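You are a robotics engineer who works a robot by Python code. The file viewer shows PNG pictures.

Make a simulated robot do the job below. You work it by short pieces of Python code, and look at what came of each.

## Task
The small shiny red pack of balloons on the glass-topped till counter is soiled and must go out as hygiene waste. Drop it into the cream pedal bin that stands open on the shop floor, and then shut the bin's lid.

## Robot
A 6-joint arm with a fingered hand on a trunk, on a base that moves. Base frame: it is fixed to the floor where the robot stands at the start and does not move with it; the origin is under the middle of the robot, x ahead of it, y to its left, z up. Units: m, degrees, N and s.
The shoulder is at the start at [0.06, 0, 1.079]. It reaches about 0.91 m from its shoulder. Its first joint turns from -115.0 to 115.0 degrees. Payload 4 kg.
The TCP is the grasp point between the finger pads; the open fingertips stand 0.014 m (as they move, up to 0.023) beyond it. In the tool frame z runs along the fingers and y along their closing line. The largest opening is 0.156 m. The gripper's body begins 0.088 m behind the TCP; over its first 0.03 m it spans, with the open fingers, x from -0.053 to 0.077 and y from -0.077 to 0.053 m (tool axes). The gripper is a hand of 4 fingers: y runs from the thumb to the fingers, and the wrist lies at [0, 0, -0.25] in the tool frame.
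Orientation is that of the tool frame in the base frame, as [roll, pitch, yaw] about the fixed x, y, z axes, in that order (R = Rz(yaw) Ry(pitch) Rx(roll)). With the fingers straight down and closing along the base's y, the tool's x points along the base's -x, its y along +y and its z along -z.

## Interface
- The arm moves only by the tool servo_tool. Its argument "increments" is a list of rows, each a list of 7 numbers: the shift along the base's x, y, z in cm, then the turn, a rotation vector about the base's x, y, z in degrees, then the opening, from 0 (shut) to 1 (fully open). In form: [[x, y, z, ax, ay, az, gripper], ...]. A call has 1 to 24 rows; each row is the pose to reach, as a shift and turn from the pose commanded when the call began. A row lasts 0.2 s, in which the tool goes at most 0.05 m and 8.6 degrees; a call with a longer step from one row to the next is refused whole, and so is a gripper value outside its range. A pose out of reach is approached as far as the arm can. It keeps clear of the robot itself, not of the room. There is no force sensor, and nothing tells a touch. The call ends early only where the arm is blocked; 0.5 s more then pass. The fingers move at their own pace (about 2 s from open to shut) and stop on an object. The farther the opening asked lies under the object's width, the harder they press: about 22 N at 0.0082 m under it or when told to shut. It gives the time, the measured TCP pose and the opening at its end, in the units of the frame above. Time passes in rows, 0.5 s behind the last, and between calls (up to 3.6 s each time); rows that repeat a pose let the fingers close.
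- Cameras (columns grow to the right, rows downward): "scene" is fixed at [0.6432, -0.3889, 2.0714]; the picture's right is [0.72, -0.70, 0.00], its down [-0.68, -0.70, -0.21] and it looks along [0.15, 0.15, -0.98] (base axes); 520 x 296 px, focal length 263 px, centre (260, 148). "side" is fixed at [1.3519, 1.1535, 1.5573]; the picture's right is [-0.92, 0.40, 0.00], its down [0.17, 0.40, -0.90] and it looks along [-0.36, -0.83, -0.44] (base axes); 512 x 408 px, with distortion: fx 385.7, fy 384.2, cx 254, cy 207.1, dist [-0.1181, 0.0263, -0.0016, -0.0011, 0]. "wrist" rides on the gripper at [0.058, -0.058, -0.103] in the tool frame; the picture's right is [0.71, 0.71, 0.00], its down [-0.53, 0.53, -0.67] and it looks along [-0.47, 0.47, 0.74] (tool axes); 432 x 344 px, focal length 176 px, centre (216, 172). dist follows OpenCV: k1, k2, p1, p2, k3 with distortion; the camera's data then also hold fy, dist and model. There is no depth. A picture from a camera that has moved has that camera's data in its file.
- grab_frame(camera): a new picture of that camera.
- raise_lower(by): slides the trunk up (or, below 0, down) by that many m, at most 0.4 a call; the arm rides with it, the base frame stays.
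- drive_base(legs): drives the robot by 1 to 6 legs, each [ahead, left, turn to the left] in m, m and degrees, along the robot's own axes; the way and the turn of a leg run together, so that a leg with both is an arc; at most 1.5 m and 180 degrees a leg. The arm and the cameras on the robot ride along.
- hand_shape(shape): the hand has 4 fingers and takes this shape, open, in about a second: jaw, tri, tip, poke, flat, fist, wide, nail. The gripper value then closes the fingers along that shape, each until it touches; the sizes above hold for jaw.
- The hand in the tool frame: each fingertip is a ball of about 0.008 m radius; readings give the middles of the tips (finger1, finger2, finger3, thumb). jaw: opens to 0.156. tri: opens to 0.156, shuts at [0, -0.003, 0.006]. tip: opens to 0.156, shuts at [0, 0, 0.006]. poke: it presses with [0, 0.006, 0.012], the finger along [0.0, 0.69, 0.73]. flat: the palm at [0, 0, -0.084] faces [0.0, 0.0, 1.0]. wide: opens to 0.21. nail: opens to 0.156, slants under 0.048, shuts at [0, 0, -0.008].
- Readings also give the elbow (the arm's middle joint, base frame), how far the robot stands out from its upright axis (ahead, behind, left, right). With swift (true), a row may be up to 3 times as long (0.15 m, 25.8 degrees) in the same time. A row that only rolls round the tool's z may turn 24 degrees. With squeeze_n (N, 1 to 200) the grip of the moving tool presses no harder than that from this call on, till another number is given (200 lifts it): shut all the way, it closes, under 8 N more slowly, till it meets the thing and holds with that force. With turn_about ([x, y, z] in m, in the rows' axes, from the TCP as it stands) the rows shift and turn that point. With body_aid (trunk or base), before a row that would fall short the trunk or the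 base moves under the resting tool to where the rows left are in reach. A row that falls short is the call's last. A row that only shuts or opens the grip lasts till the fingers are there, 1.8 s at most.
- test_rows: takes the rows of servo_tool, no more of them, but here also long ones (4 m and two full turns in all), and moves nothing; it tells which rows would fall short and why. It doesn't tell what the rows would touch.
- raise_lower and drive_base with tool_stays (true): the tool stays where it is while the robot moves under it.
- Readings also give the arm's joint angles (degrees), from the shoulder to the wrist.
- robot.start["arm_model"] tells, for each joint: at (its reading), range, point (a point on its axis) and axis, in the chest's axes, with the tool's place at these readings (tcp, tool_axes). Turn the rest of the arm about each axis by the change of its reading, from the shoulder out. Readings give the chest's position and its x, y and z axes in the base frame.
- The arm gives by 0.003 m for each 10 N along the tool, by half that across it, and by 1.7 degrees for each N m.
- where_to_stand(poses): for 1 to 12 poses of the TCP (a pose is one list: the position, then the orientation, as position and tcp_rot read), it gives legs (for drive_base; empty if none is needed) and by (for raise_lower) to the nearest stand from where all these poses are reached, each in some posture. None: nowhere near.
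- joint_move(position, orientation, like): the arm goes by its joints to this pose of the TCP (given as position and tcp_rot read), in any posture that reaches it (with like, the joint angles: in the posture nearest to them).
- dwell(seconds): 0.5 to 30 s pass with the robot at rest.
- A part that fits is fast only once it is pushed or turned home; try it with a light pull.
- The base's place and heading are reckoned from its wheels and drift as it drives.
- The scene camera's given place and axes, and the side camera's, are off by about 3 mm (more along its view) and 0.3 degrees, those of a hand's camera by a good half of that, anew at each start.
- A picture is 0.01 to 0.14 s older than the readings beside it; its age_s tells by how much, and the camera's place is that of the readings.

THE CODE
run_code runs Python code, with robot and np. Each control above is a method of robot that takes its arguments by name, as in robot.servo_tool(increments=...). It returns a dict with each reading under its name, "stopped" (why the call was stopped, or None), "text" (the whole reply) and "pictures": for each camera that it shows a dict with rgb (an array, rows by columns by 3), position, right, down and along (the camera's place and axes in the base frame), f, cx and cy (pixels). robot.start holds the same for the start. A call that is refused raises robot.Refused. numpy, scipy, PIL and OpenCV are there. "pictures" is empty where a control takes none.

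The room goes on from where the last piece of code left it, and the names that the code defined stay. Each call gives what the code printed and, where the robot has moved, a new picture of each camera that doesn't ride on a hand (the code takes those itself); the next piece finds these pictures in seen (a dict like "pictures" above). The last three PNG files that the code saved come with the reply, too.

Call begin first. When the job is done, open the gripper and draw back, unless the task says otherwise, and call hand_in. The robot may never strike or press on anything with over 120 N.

Request:
begin()

```text
The code runs in /workdir/runs/start0.
t: 0.0
position: [0.4169, -0.1898, 1.1639]
tcp_rot: [-180.0, -0.1, -180.0]
gripper_width: 0.1558
shape: jaw
fingertips: [[0.086, -0.0004, 0.0065], [0.0003, 0.0857, 0.0059], [-0.0856, 0.0007, 0.0058], [-0.0005, -0.086, 0.0061]]
joint angles: [28.2, 3.2, 0.0, 88.3, 0.0, 88.5, -118.2]
elbow: [0.1078, -0.0236, 1.3848]
trunk travel left (down, up): [-0.634, 0.356]
robot x, y, heading: [-0.0038, 0.0013, -0.1]
stands out: [0.511, 0.332, 0.371, 0.372]
chest position: [0.0005, -0.0, 1.079]
chest axes: [[1.0, 0.0, 0.0], [0.0, 1.0, 0.0], [0.0, 0.0, 1.0]]
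at 0 s; pictures: scene, side
```

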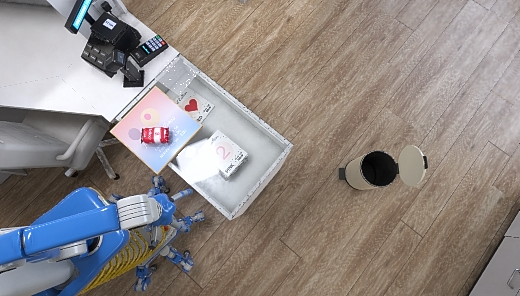

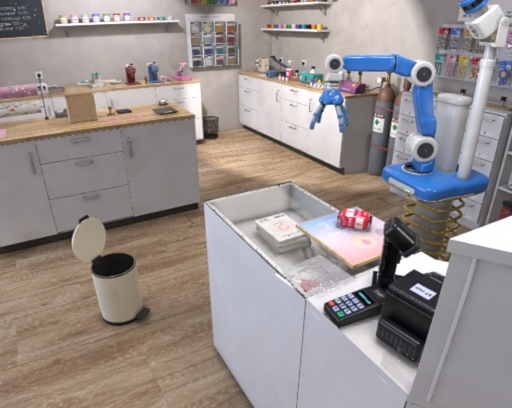

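```python
from PIL import Image
import cv2
print(robot.start.keys())
print(robot.start['text'])
print(robot.start['arm_model'])
for k,v in robot.start['pictures'].items():
    print(k,{a:b for a,b in v.items() if a!='rgb'})
def save(img,name,s=3,crop=None):
    if crop: img=img[crop[1]:crop[3],crop[0]:crop[2]]
    Image.fromarray(img).resize((int(img.shape[1]*s),int(img.shape[0]*s)),Image.LANCZOS).save(name)
P0=robot.start['pictures']
save(P0['scene']['rgb'],'a.png',3)
save(P0['side']['rgb'],'b.png',3)
w=robot.grab_frame(camera='wrist')
print(w['text'])
save(w['pictures']['wrist']['rgb'],'c.png',3)
```

```text
dict_keys(['stopped', 'text', 't', 'position', 'tcp_rot', 'gripper_width', 'shape', 'fingertips', 'joint angles', 'elbow', 'trunk travel left (down, up)', 'robot x, y, heading', 'stands out', 'chest position', 'chest axes', 'pictures', 'arm_model'])
t: 0.0
position: [0.4169, -0.1898, 1.1639]
tcp_rot: [-180.0, -0.1, -180.0]
gripper_width: 0.1558
shape: jaw
fingertips: [[0.086, -0.0004, 0.0065], [0.0003, 0.0857, 0.0059], [-0.0856, 0.0007, 0.0058], [-0.0005, -0.086, 0.0061]]
joint angles: [28.2, 3.2, 0.0, 88.3, 0.0, 88.5, -118.2]
elbow: [0.1078, -0.0236, 1.3848]
trunk travel left (down, up): [-0.634, 0.356]
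robot x, y, heading: [-0.0038, 0.0013, -0.1]
stands out: [0.511, 0.332, 0.371, 0.372]
chest position: [0.0005, -0.0, 1.079]
chest axes: [[1.0, 0.0, 0.0], [0.0, 1.0, 0.0], [0.0, 0.0, 1.0]]
{'at': [28.18, 3.23, 0.0, 88.28, -0.01, 88.49, -118.18], 'range': [[-112.0, 112.0], [-18.0, 155.0], [0.0, 0.0], [2.0, 147.0], [-164.0, 164.0], [-115.0, 115.0], [-172.0, 172.0]], 'point': [[0.06, 0.0, -0.1], [0.06, 0.0, 0.0], [0.0646, -0.0025, 0.0929], [0.1075, -0.0255, 0.3077], [0.207, -0.0788, 0.3412], [0.4166, -0.1911, 0.3349], [0.4166, -0.1911, 0.2649]], 'axis': [[0.0, 0.0, -1.0], [0.4723, 0.8815, 0.0], [0.0, 0.0, 0.0], [0.4723, 0.8815, 0.0], [0.8811, -0.4721, -0.0263], [0.4723, 0.8815, -0.0001], [-0.0001, -0.0001, -1.0]], 'slides': [False, False, False, False, False, False, False], 'tcp': [0.4166, -0.1911, 0.0846], 'tool_axes': [[-1.0, 0.0, 0.0001], [0.0, 1.0, -0.0001], [-0.0001, -0.0001, -1.0]]}
scene {'position': array([ 0.6432, -0.3889,  2.0714]), 'right': array([ 0.7158, -0.6983,  0.    ]), 'down': array([-0.6819, -0.6991, -0.2149]), 'along': array([ 0.15  ,  0.1538, -0.9766]), 'f': 263.3, 'cx': 260.0, 'cy': 148.0, 'age_s': 0.119}
wrist {'position': array([ 0.3574, -0.2478,  1.2664]), 'right': array([-0.707 ,  0.7072,  0.0018]), 'down': array([0.5268, 0.5249, 0.6686]), 'along': array([ 0.4719,  0.4737, -0.7436]), 'f': 175.9, 'cx': 216.0, 'cy': 172.0, 'age_s': 0.124}
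side {'position': array([1.3519, 1.1535, 1.5573]), 'right': array([-0.9172,  0.3984,  0.    ]), 'down': array([ 0.1739,  0.4004, -0.8997]), 'along': array([-0.3585, -0.8252, -0.4366]), 'f': 385.7, 'cx': 254.0, 'cy': 207.1, 'fy': 384.2, 'dist': array([-0.1181,  0.0263, -0.0016, -0.0011,  0.    ]), 'model': 'radial', 'age_s': 0.103}
taken
at 0 s; pictures: a.png, b.png, c.png
```

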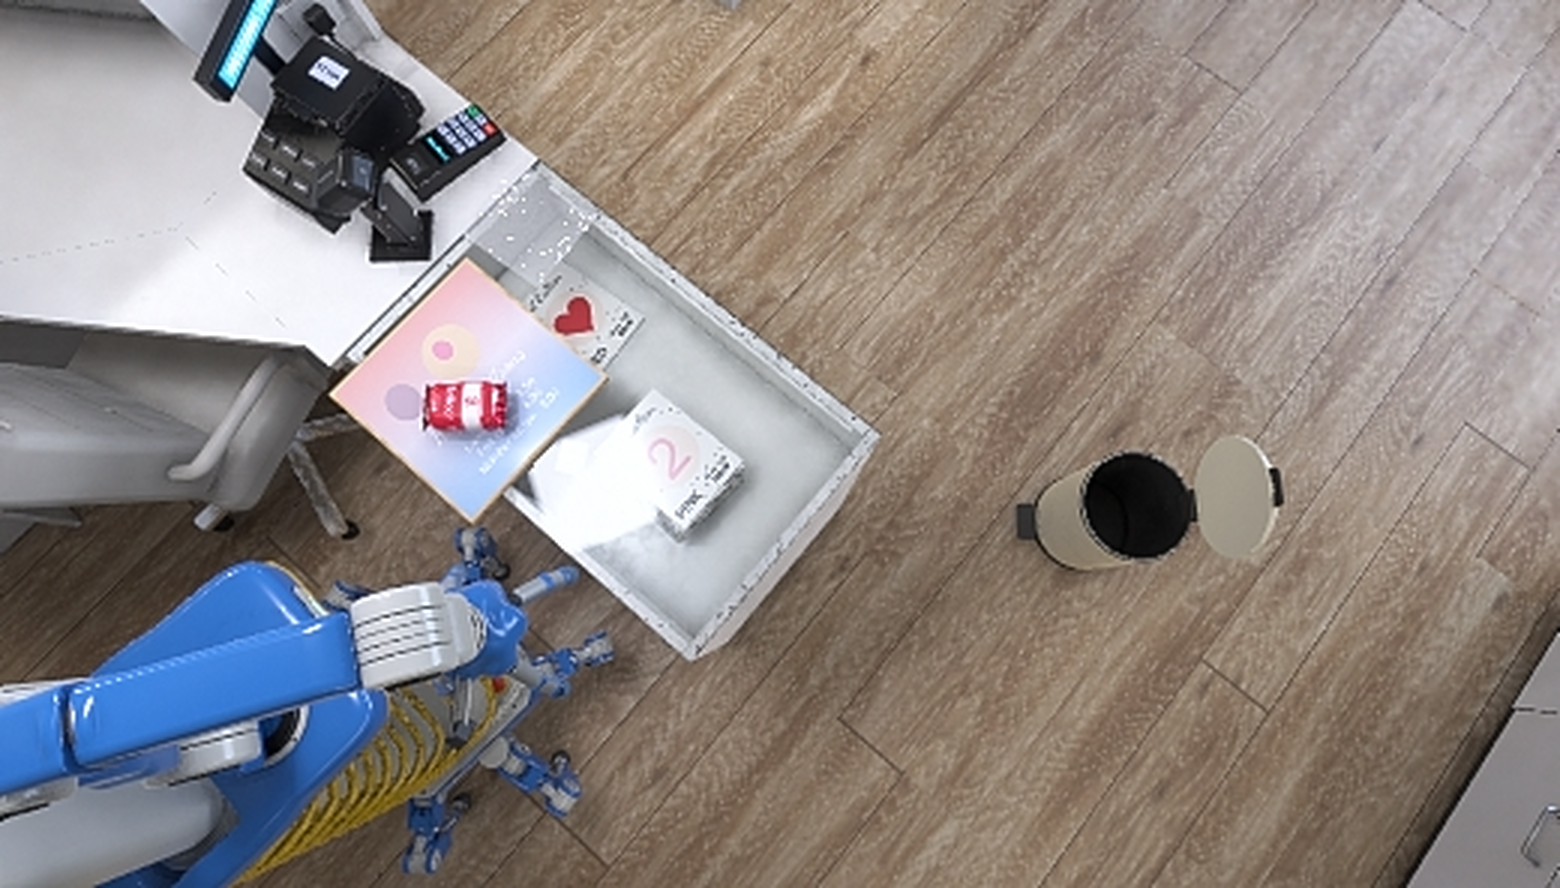

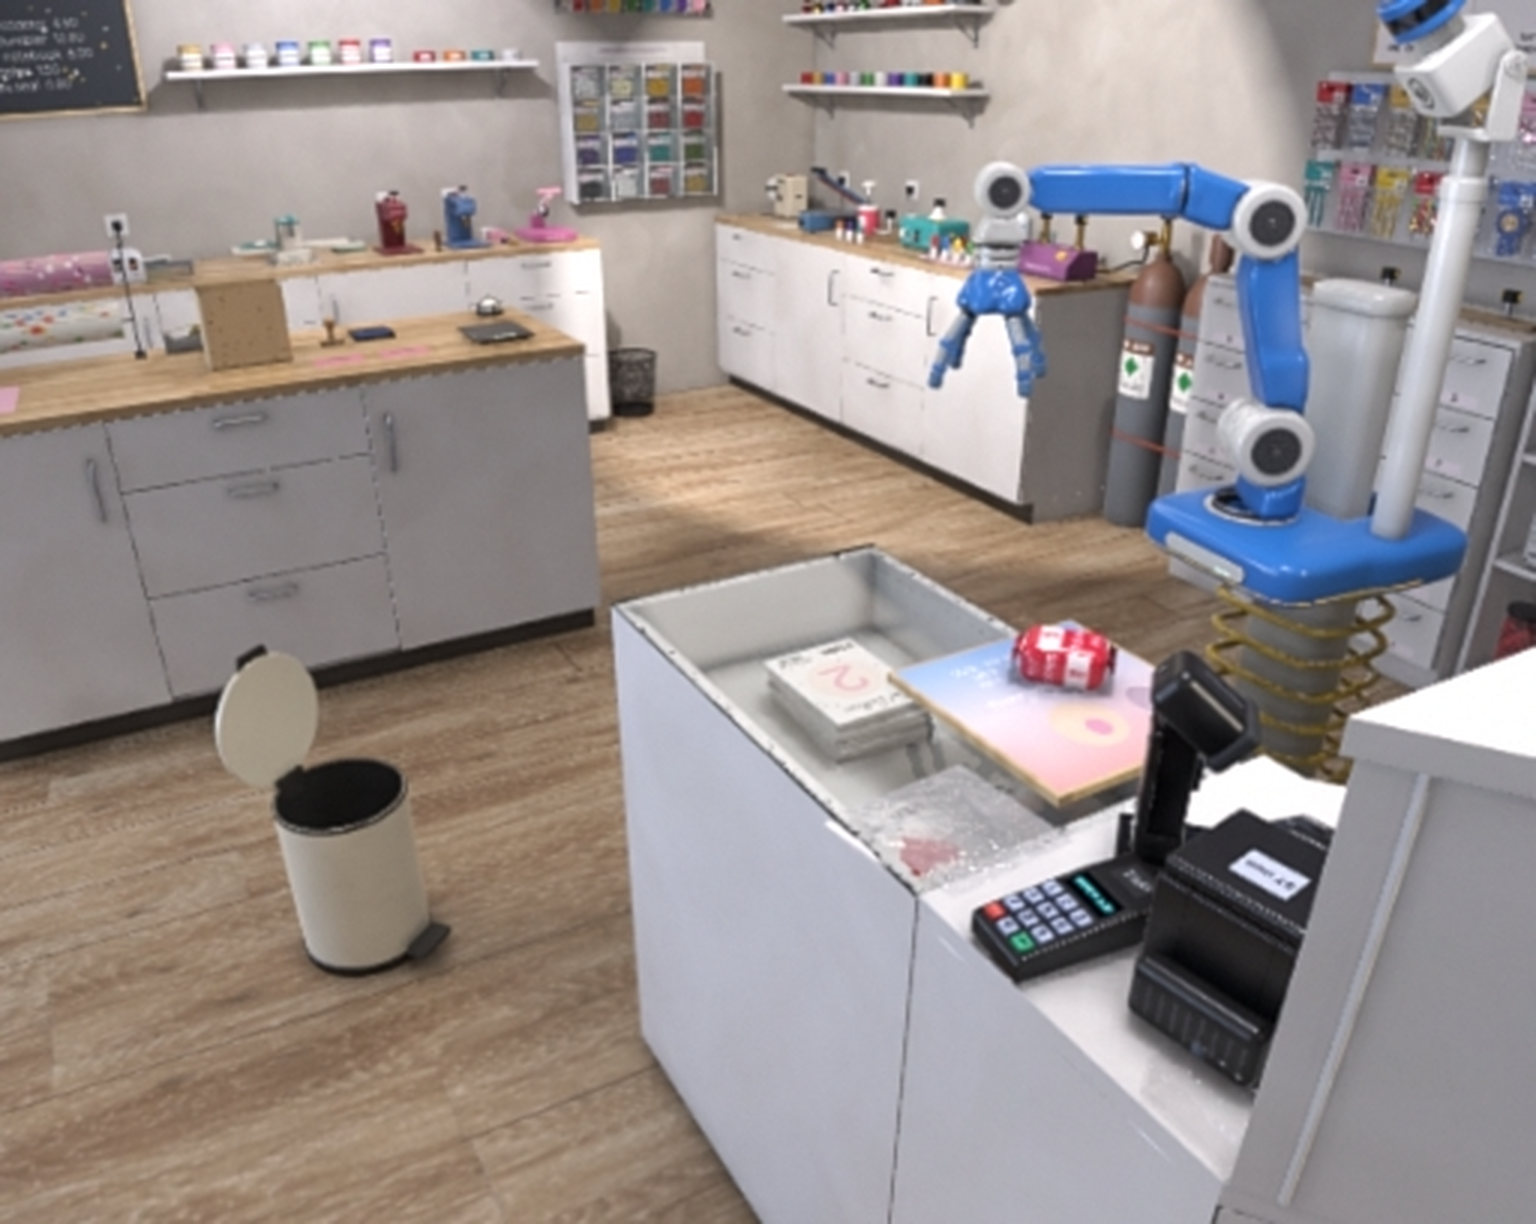

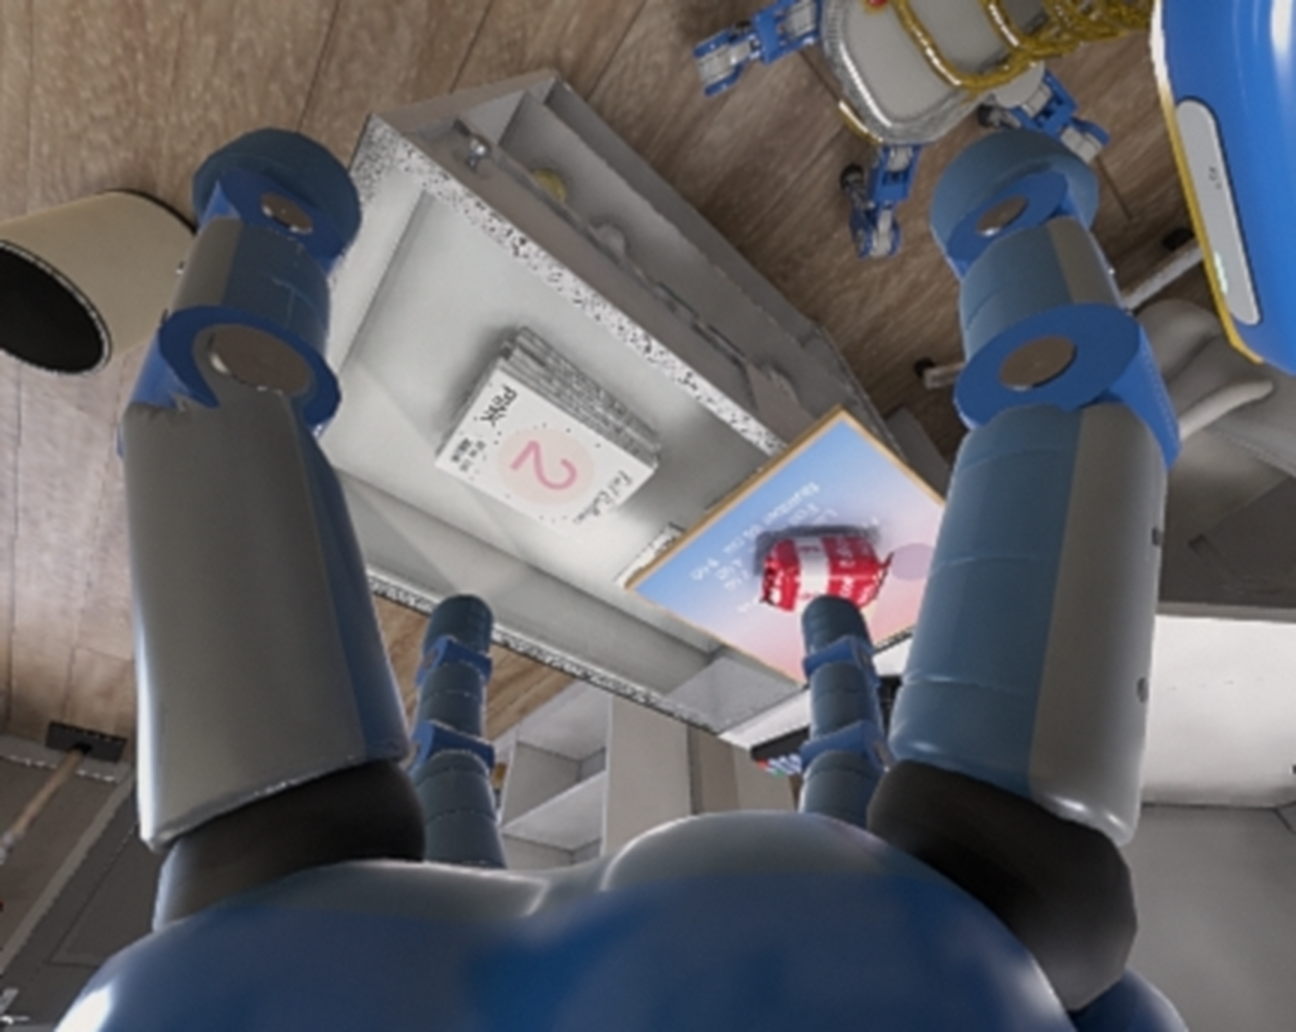

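```python
from scipy.spatial.transform import Rotation as Rot
np.set_printoptions(precision=4,suppress=True)
def ray(c,u,v):
    if 'dist' in c:
        K=np.array([[c['f'],0,c['cx']],[0,c['fy'],c['cy']],[0,0,1]])
        x,y=cv2.undistortPoints(np.array([[[u,v]]],float),K,np.array(c['dist']))[0,0]
    else:
        x=(u-c['cx'])/c['f'];y=(v-c['cy'])/c['f']
    d=c['along']+x*c['right']+y*c['down']
    return np.array(c['position']),d/np.linalg.norm(d)
def proj(c,p):
    q=np.array(p)-c['position']; x=q@c['right']/(q@c['along']); y=q@c['down']/(q@c['along'])
    if 'dist' in c:
        k1,k2,p1,p2,k3=c['dist']; r=x*x+y*y; s=1+k1*r+k2*r*r+k3*r**3
        x,y=x*s+2*p1*x*y+p2*(r+2*x*x),y*s+p1*(r+2*y*y)+2*p2*x*y
        return np.array([c['cx']+c['f']*x,c['cy']+c['fy']*y])
    return np.array([c['cx']+c['f']*x,c['cy']+c['f']*y])
def tri(obs):
    A=np.zeros((3,3));b=np.zeros(3);R=[]
    for c,u,v in obs:
        o,d=ray(c,u,v);M=np.eye(3)-np.outer(d,d);A+=M;b+=M@o;R.append((o,M))
    p=np.linalg.solve(A,b)
    return p,np.array([np.linalg.norm(M@(p-o)) for o,M in R])
def onz(c,u,v,z):
    o,d=ray(c,u,v);return o+d*(z-o[2])/d[2]
S=P0['scene'];D=P0['side'];W0=w['pictures']['wrist']
def t3(*o): return tri([(c,u/3,v/3) for c,u,v in o])
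print('pack',t3((S,466,405),(D,1064,652),(W0,822,572)))
print('board c1',t3((S,607,378),(D,890,677),(W0,626,585)))
print('board c2',t3((S,472,522),(D,1070,622),(W0,840,405)))
print('board c3',t3((S,468,258),(D,1060,800)))
print('counter far right',t3((S,880,433),(D,614,606)))
print('counter near right',t3((S,692,660),(D,872,545),(W0,372,115)))
print('counter far left',t3((S,538,160),(D,918,892)))
print('bin rim',t3((S,1138,505),(D,340,795)))
print('bin lid',t3((S,1235,497),(D,267,720)))
print('bin lid tab',t3((S,1277,487),(D,252,655)))
print('bin hinge',t3((S,1193,503),(D,290,778)))
print('pedal',t3((S,1026,522),(D,430,940)))
save(S['rgb'],'a.png',8,(100,80,220,180))
save(D['rgb'],'b.png',8,(290,190,400,280))
save(D['rgb'],'c.png',8,(55,205,165,335))
```

```text
pack (array([0.5193, 0.1645, 0.9106]), array([0.0065, 0.0037, 0.0069]))
board c1 (array([0.7055, 0.0657, 0.8696]), array([0.003 , 0.0018, 0.0031]))
board c2 (array([0.4063, 0.034 , 0.8732]), array([0.0057, 0.0023, 0.0052]))
board c3 (array([0.6795, 0.3777, 0.8764]), array([0.0004, 0.0004]))
counter far right (array([ 0.9533, -0.295 ,  0.86  ]), array([0.0012, 0.0012]))
counter near right (array([ 0.5057, -0.344 ,  0.8606]), array([0.0029, 0.0044, 0.005 ]))
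counter far left (array([0.8807, 0.4379, 0.8683]), array([0.0026, 0.0026]))
bin rim (array([ 1.3722, -0.7638,  0.3493]), array([0.0022, 0.0022]))
bin lid (array([ 1.4729, -0.8634,  0.4789]), array([0.0004, 0.0004]))
bin lid tab (array([ 1.4739, -0.8662,  0.6136]), array([0.0001, 0.0001]))
bin hinge (array([ 1.4562, -0.8422,  0.3603]), array([0.0027, 0.0027]))
pedal (array([ 1.2621, -0.6577,  0.0486]), array([0.0006, 0.0006]))
at 0 s; pictures: a.png, b.png, c.png
```

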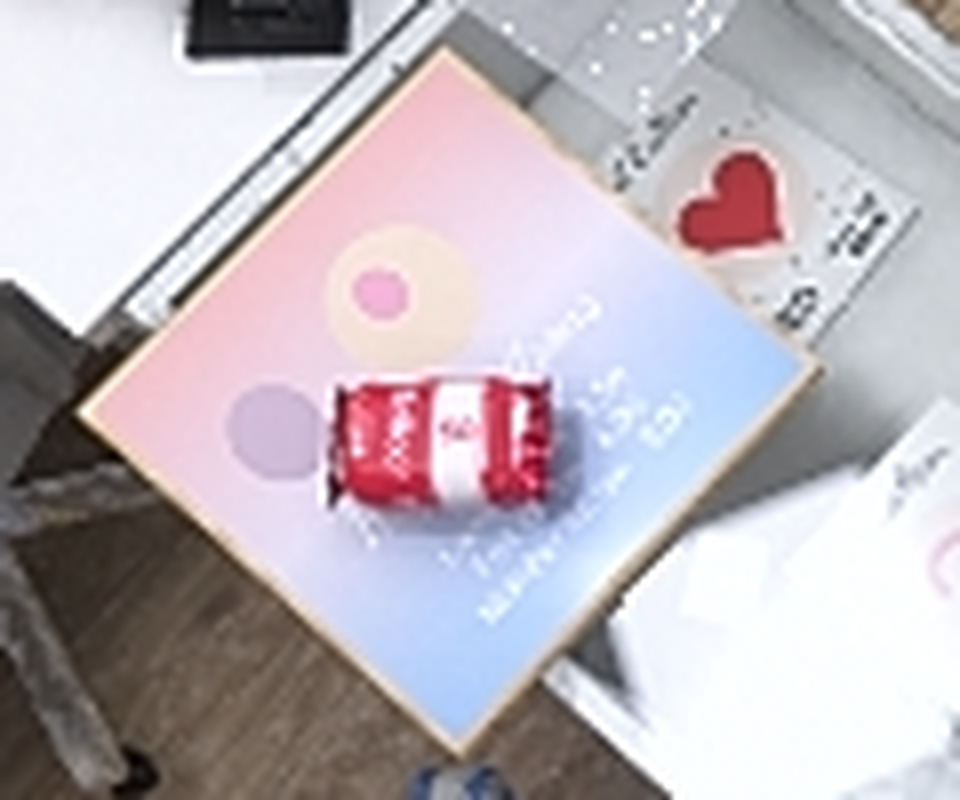

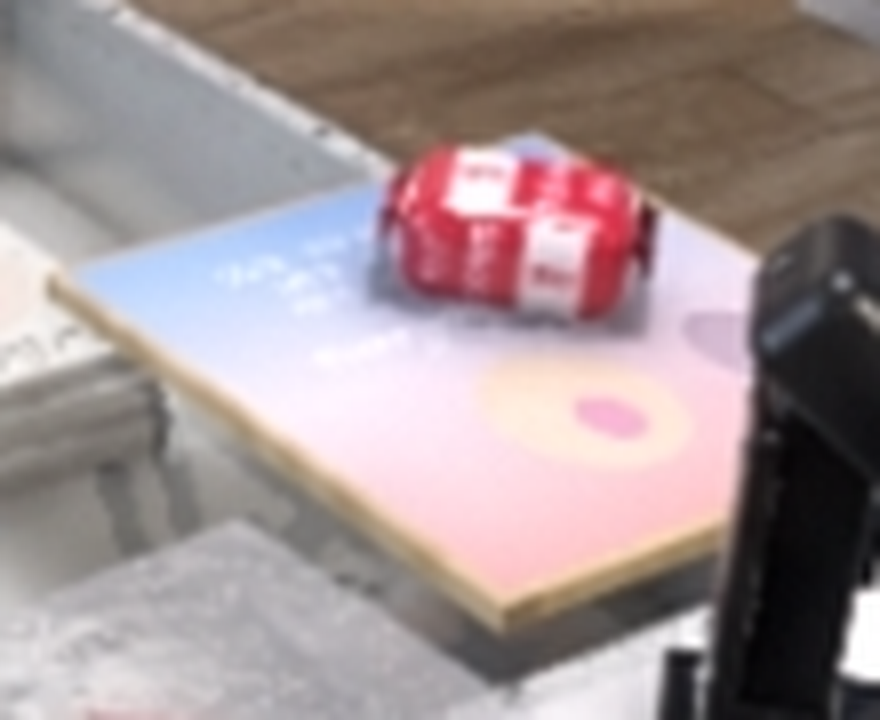

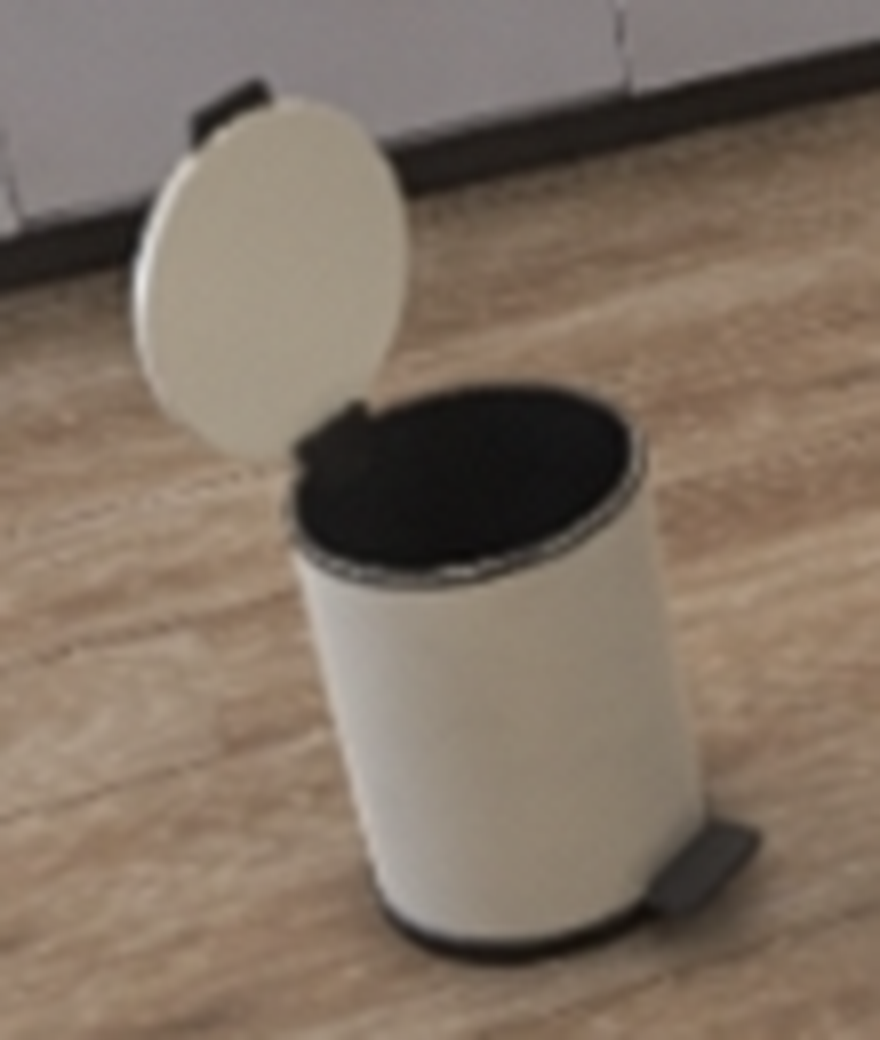

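```python
st={'r':robot.start,'g':1.0}
def Rm(rpy): return Rot.from_euler('xyz',rpy,degrees=True)
def pose(): return np.array(st['r']['position']),Rm(st['r']['tcp_rot'])
def show(r):
    for k in ['stopped','t','position','tcp_rot','gripper_width','fingertips','joint angles','elbow','trunk travel left (down, up)','robot x, y, heading','stands out','chest position']:
        if k in r: print(' ',k,r[k])
def rows_to(p,R=None,g=None,step=0.03,ang=6,hold=1):
    p0,R0=pose(); 
    if R is None: R=R0
    if g is None: g=st['g']
    d=np.array(p)-p0; rv=(R*R0.inv()).as_rotvec(degrees=True)
    n=int(max(1,np.ceil(np.linalg.norm(d)/step),np.ceil(np.linalg.norm(rv)/ang)))
    rows=[list(d*100*(i+1)/n)+list(rv*(i+1)/n)+[g] for i in range(n)]
    return [[float(x) for x in r] for r in rows+[rows[-1]]*hold]
def move(p,R=None,g=None,step=0.03,ang=6,hold=1,quiet=False,**kw):
    if R is None: R=pose()[1]
    for it in range(6):
        rows=rows_to(p,R,g,step,ang,hold)
        r=robot.servo_tool(increments=rows[:24],**kw); st['r']=r
        if g is not None: st['g']=g
        if r['stopped'] or len(rows)<=24: break
    if not quiet: show(r)
    if r['stopped']: print(r['text'])
    return r
def down(yaw): return Rot.from_euler('z',yaw,degrees=True)*Rm([180,0,180])
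def grab(c): return robot.grab_frame(camera=c)['pictures'][c]
r=move([0.52,0.165,1.10],down(-44))
print(r['text'])
W1=grab('wrist'); save(W1['rgb'],'a.png',3)
```

```text
stopped None
  t 3.2
  position [0.519, 0.1614, 1.1006]
  tcp_rot [179.9, 0.3, 136.0]
  gripper_width 0.1558
  fingertips [[0.086, -0.0004, 0.0065], [0.0003, 0.0857, 0.0059], [-0.0856, 0.0007, 0.0058], [-0.0005, -0.086, 0.0061]]
  joint angles [-19.7, 19.0, 0.0, 78.4, -0.2, 82.4, -26.2]
  elbow [0.1887, 0.0468, 1.3616]
  trunk travel left (down, up) [-0.634, 0.356]
  robot x, y, heading [-0.0038, 0.0013, -0.1]
  stands out [0.593, 0.332, 0.371, 0.372]
  chest position [-0.0005, -0.0001, 1.0795]
t: 3.2
position: [0.519, 0.1614, 1.1006]
tcp_rot: [179.9, 0.3, 136.0]
gripper_width: 0.1558
shape: jaw
fingertips: [[0.086, -0.0004, 0.0065], [0.0003, 0.0857, 0.0059], [-0.0856, 0.0007, 0.0058], [-0.0005, -0.086, 0.0061]]
joint angles: [-19.7, 19.0, 0.0, 78.4, -0.2, 82.4, -26.2]
elbow: [0.1887, 0.0468, 1.3616]
joints allow a turn about the tool's z of: [190.0, -140.0]
trunk travel left (down, up): [-0.634, 0.356]
robot x, y, heading: [-0.0038, 0.0013, -0.1]
stands out: [0.593, 0.332, 0.371, 0.372]
chest position: [-0.0005, -0.0001, 1.0795]
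chest axes: [[1.0, 0.0, 0.0004], [0.0, 1.0, 0.0007], [-0.0004, -0.0007, 1.0]]
at 3 s; pictures: scene, side, a.png
```

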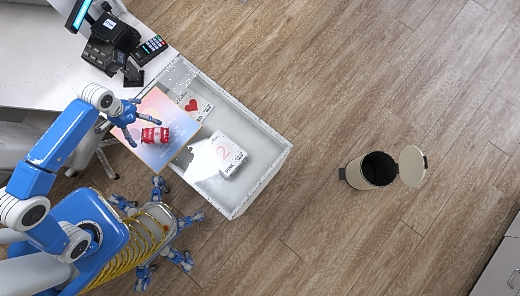

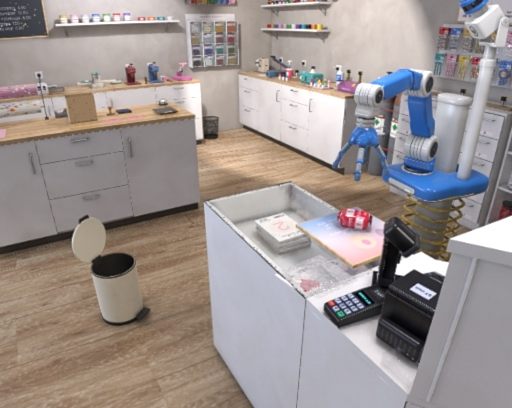

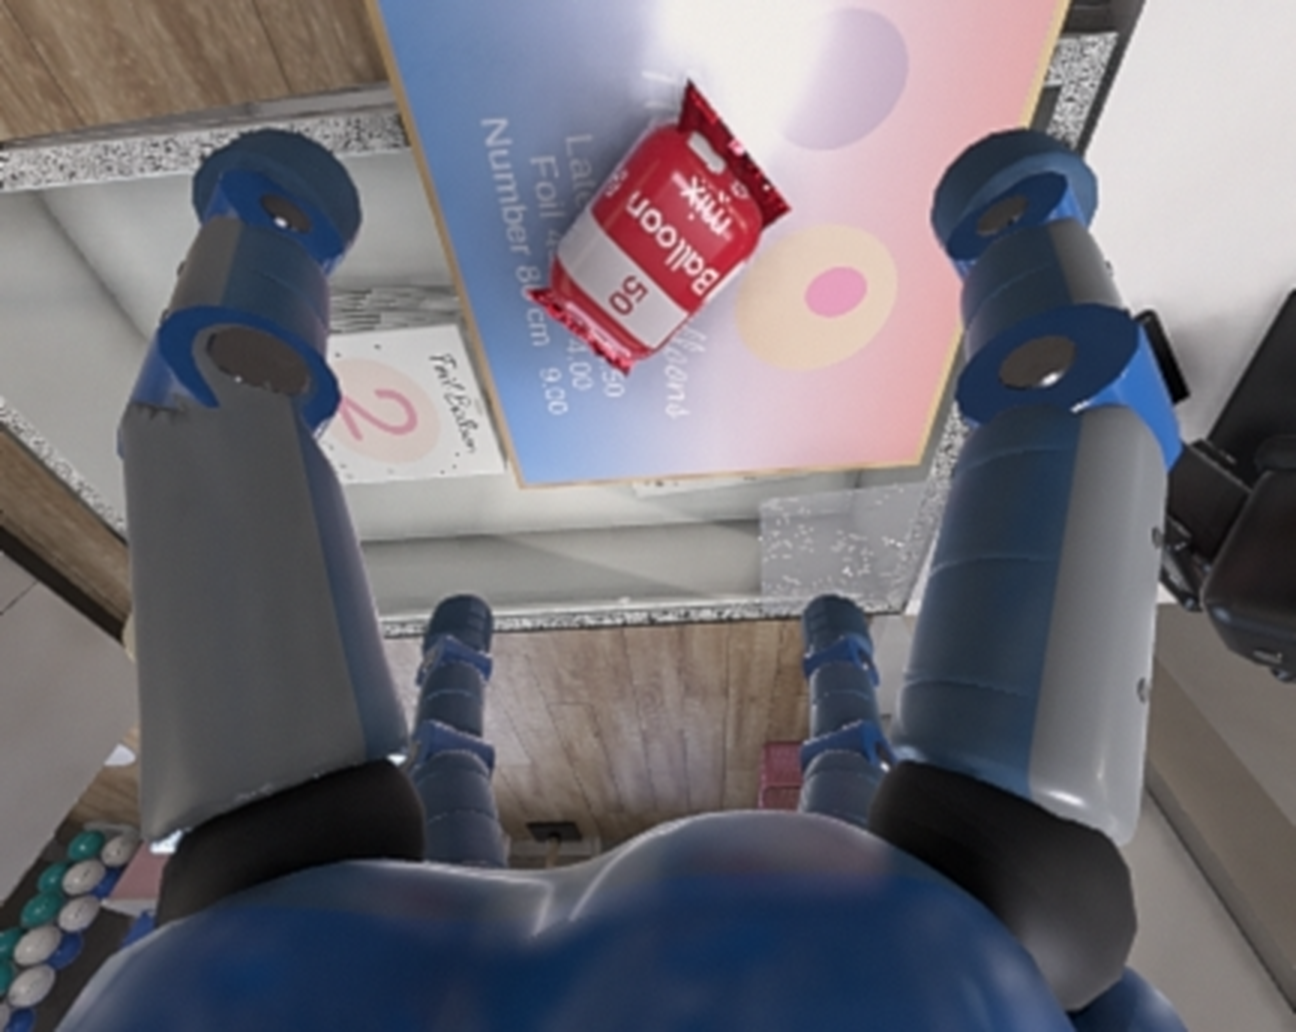

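```python
def sc(u,v): return (S,100+u/8,80+v/8)
cs=[]
for a,b in [((692,80),(330,507)),((790,208),(335,385)),((628,372),(552,380)),((529,293),(550,503))]:
    p,e=tri([(W1,a[0]/3,a[1]/3),sc(*b)]);print(p,e);cs.append(p)
print(np.mean(cs,0))
print(tri([(W1,522/3,488/3),(D,890/3,677/3),(S,607/3,378/3)]))
print(tri([(W1,921/3,463/3),(D,1060/3,800/3),(S,468/3,258/3)]))
r=move([0.52,0.165,1.00],down(-44))
W2=grab('wrist'); save(W2['rgb'],'a.png',3)
D2=grab('side'); save(D2['rgb'],'b.png',6,(280,120,420,280))
```

```text
[0.4506 0.1825 0.9145] [0.0014 0.0014]
[0.4977 0.2342 0.9162] [0.0026 0.0026]
[0.5883 0.1546 0.9076] [0.0019 0.0019]
[0.5412 0.1002 0.9087] [0.0008 0.0008]
[0.5195 0.1678 0.9117]
(array([0.7067, 0.0666, 0.8728]), array([0.001 , 0.0009, 0.0012]))
(array([0.6781, 0.3775, 0.8747]), array([0.0022, 0.0014, 0.0017]))
  stopped None
  t 4.7
  position [0.522, 0.1672, 0.9996]
  tcp_rot [-180.0, -0.3, 136.0]
  gripper_width 0.1558
  fingertips [[0.086, -0.0004, 0.0065], [0.0003, 0.0857, 0.0059], [-0.0856, 0.0007, 0.0058], [-0.0005, -0.086, 0.0061]]
  joint angles [-19.8, 22.9, 0.0, 89.7, 0.3, 67.6, -26.3]
  elbow [0.2072, 0.0516, 1.3536]
  trunk travel left (down, up) [-0.634, 0.356]
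  robot x, y, heading [-0.0038, 0.0013, -0.1]
  stands out [0.595, 0.332, 0.371, 0.372]
  chest position [0.0009, 0.0, 1.078]
at 5 s; pictures: scene, side, a.png, b.png
```

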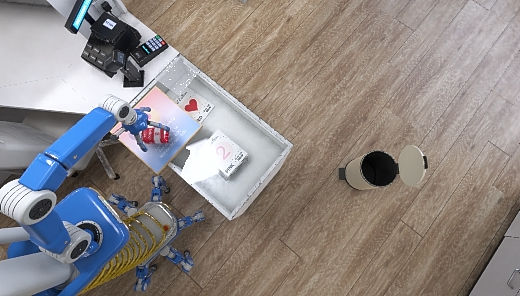

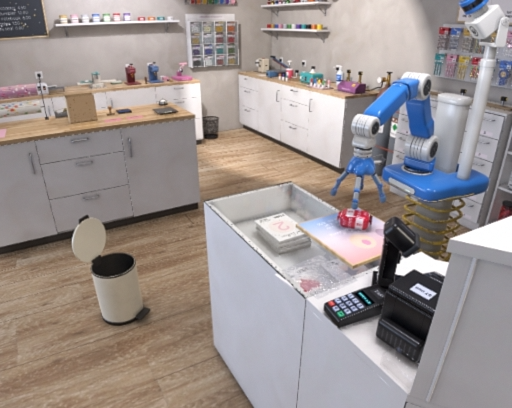

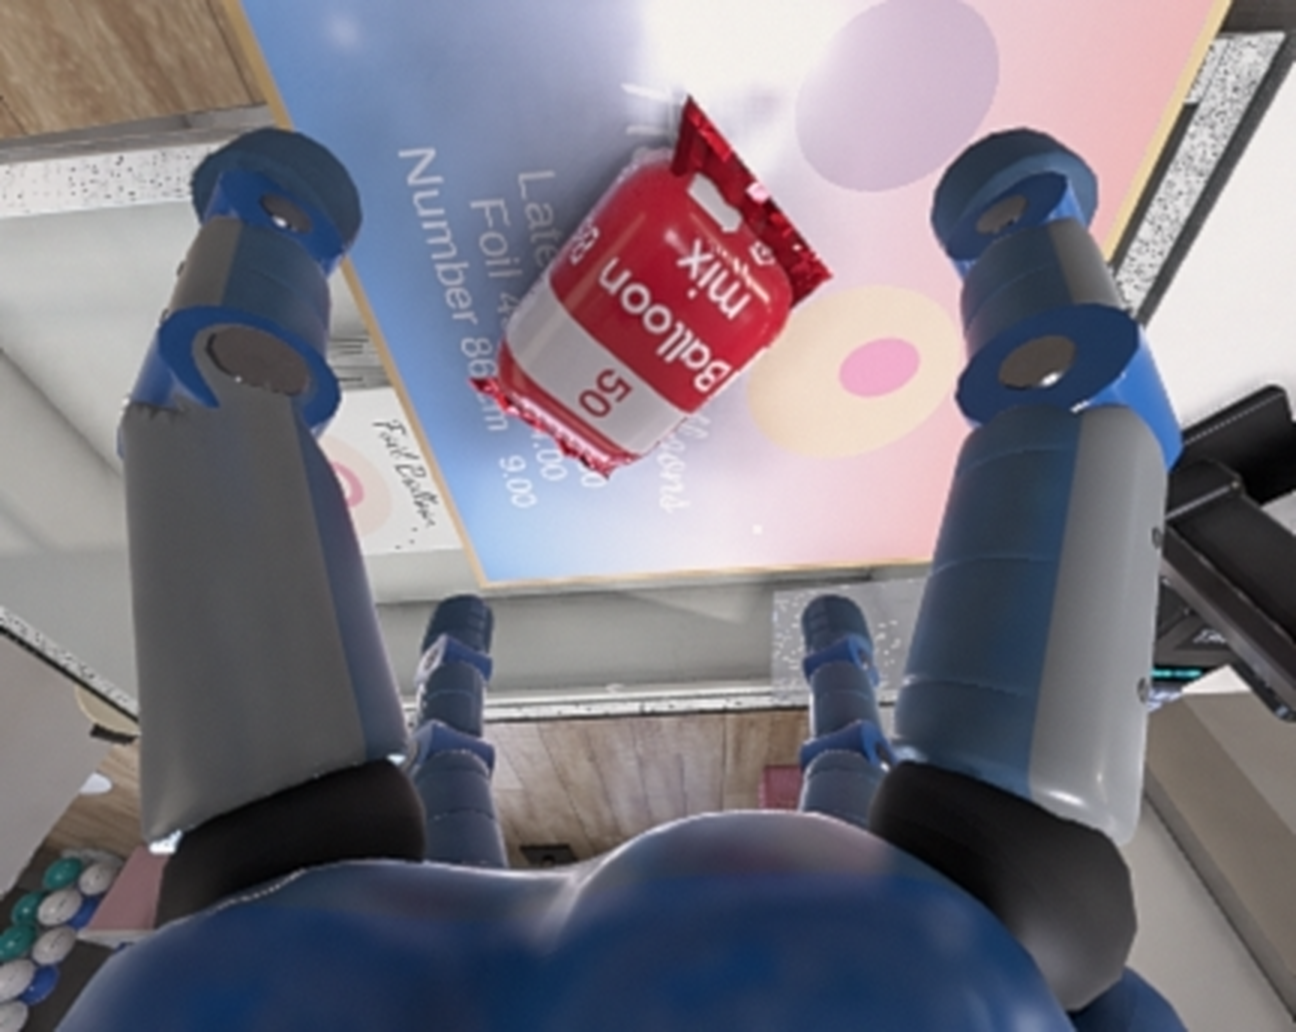

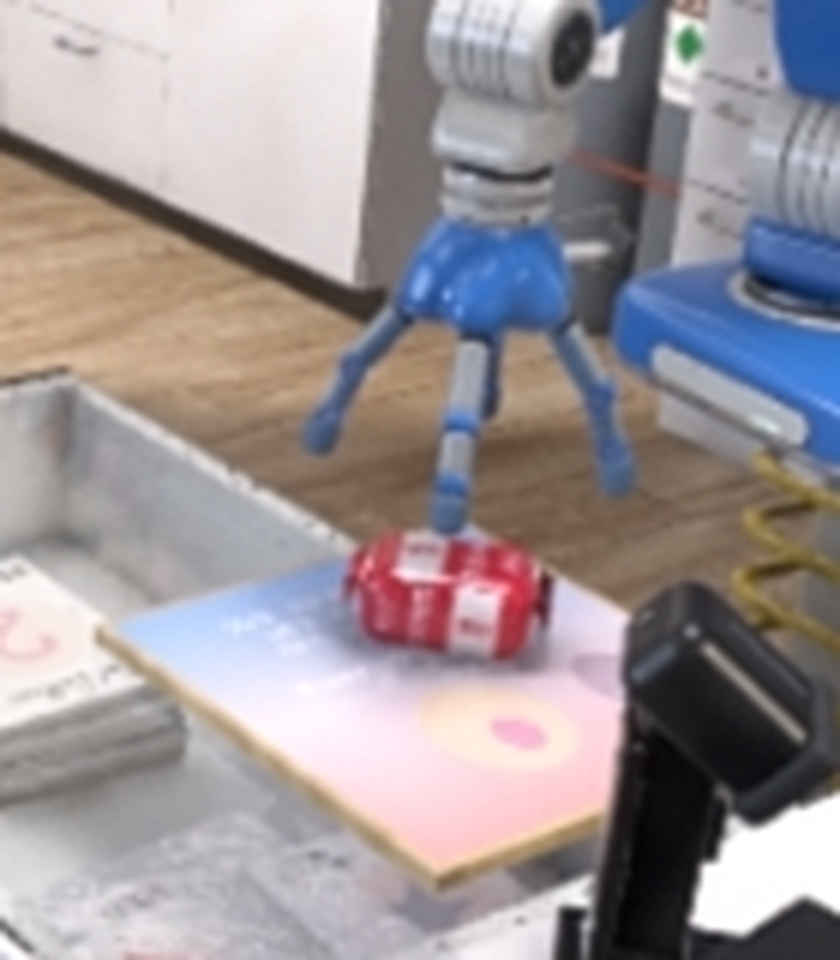

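```python
cs=[]
for a,b,c in [((692,80),(330,507),(690,96)),((790,208),(335,385),(832,275)),((628,372),(552,380),(609,477)),((529,293),(550,503),(470,385))]:
    p,e=tri([(W1,a[0]/3,a[1]/3),sc(*b),(W2,c[0]/3,c[1]/3)]);print(p,e);cs.append(p)
cs=np.array(cs);c=cs.mean(0);ax=cs[2]+cs[3]-cs[0]-cs[1];yaw=np.degrees(np.arctan2(ax[1],ax[0]));print(c,yaw)
r=move([c[0],c[1],0.95],down(yaw),step=0.02,quiet=True)
r=move([c[0],c[1],0.907],down(yaw),step=0.012,hold=2)
W3=grab('wrist'); save(W3['rgb'],'a.png',3)
D2=grab('side'); save(D2['rgb'],'b.png',6,(280,120,420,280))
```

```text
[0.4505 0.1815 0.916 ] [0.0013 0.0019 0.0011]
[0.4975 0.2337 0.9152] [0.0018 0.0034 0.0016]
[0.5882 0.1539 0.909 ] [0.002  0.002  0.0008]
[0.5414 0.0998 0.9103] [0.0014 0.0006 0.0009]
[0.5194 0.1672 0.9126] -41.648243853259146
  stopped None
  t 7.2
  position [0.5175, 0.1661, 0.9073]
  tcp_rot [180.0, 0.1, 138.4]
  gripper_width 0.1558
  fingertips [[0.086, -0.0004, 0.0065], [0.0003, 0.0857, 0.0059], [-0.0856, 0.0007, 0.0058], [-0.0005, -0.086, 0.0061]]
  joint angles [-20.0, 29.1, 0.0, 96.7, -0.2, 54.2, -28.3]
  elbow [0.2349, 0.0624, 1.3331]
  trunk travel left (down, up) [-0.634, 0.356]
  robot x, y, heading [-0.0038, 0.0013, -0.1]
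  stands out [0.594, 0.332, 0.371, 0.372]
  chest position [-0.0009, -0.0006, 1.0794]
at 7 s; pictures: scene, side, a.png, b.png
```

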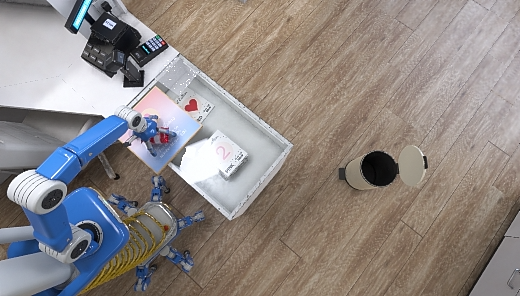

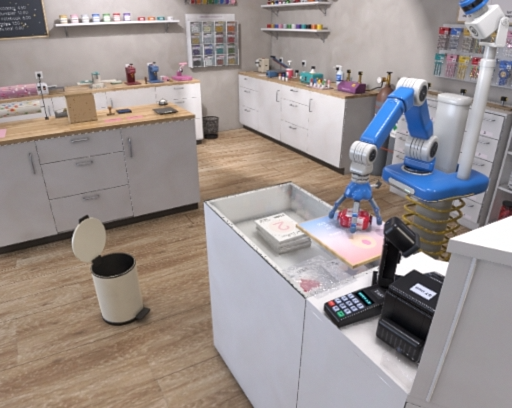

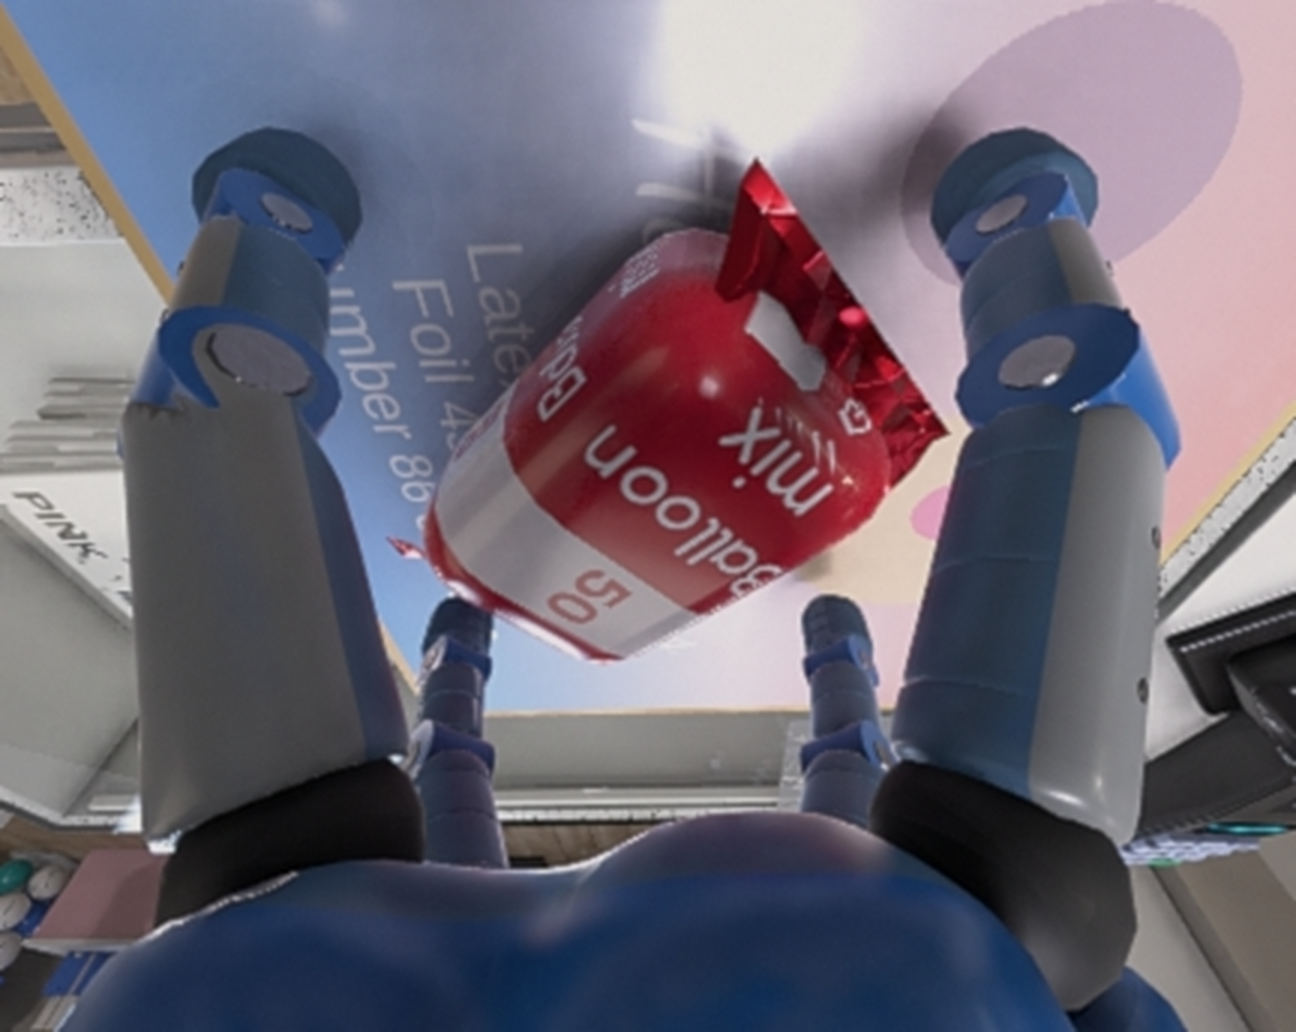

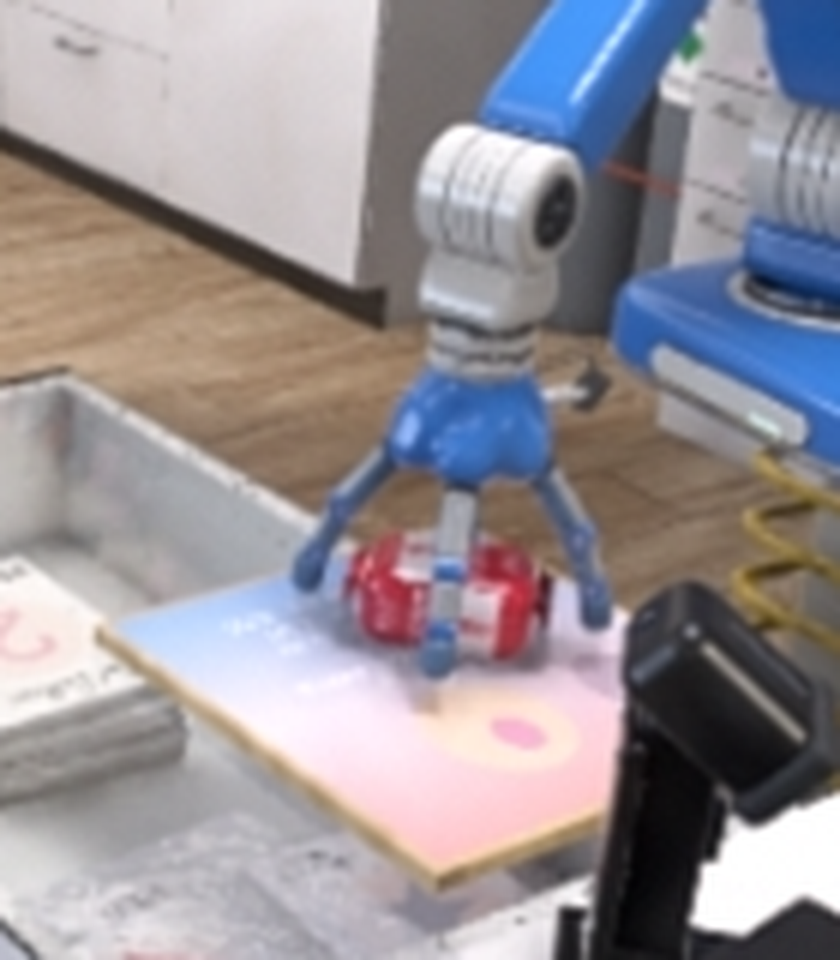

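```python
r=robot.servo_tool(increments=[[0.1,0.05,-0.2,0,0,0,1.0]]+[[0.1,0.05,-0.2,0,0,0,0.0]]*6,squeeze_n=12); st['r']=r; st['g']=0.0; show(r)
W3=grab('wrist'); save(W3['rgb'],'a.png',3)
D2=grab('side'); save(D2['rgb'],'b.png',6,(280,120,420,280))
```

```text
stopped None
  t 12.5
  position [0.5193, 0.1665, 0.9048]
  tcp_rot [180.0, 0.2, 138.4]
  gripper_width 0.0511
  fingertips [[0.0487, -0.0004, 0.0068], [-0.0001, 0.0263, 0.008], [-0.049, 0.0, 0.0072], [0.0001, -0.0292, 0.006]]
  joint angles [-19.9, 29.5, 0.0, 96.5, -0.2, 54.0, -28.4]
  elbow [0.2326, 0.0651, 1.3304]
  trunk travel left (down, up) [-0.634, 0.356]
  robot x, y, heading [-0.0038, 0.0013, -0.1]
  stands out [0.586, 0.332, 0.371, 0.372]
  chest position [-0.0006, -0.0005, 1.0794]
at 14 s; pictures: scene, side, a.png, b.png
```

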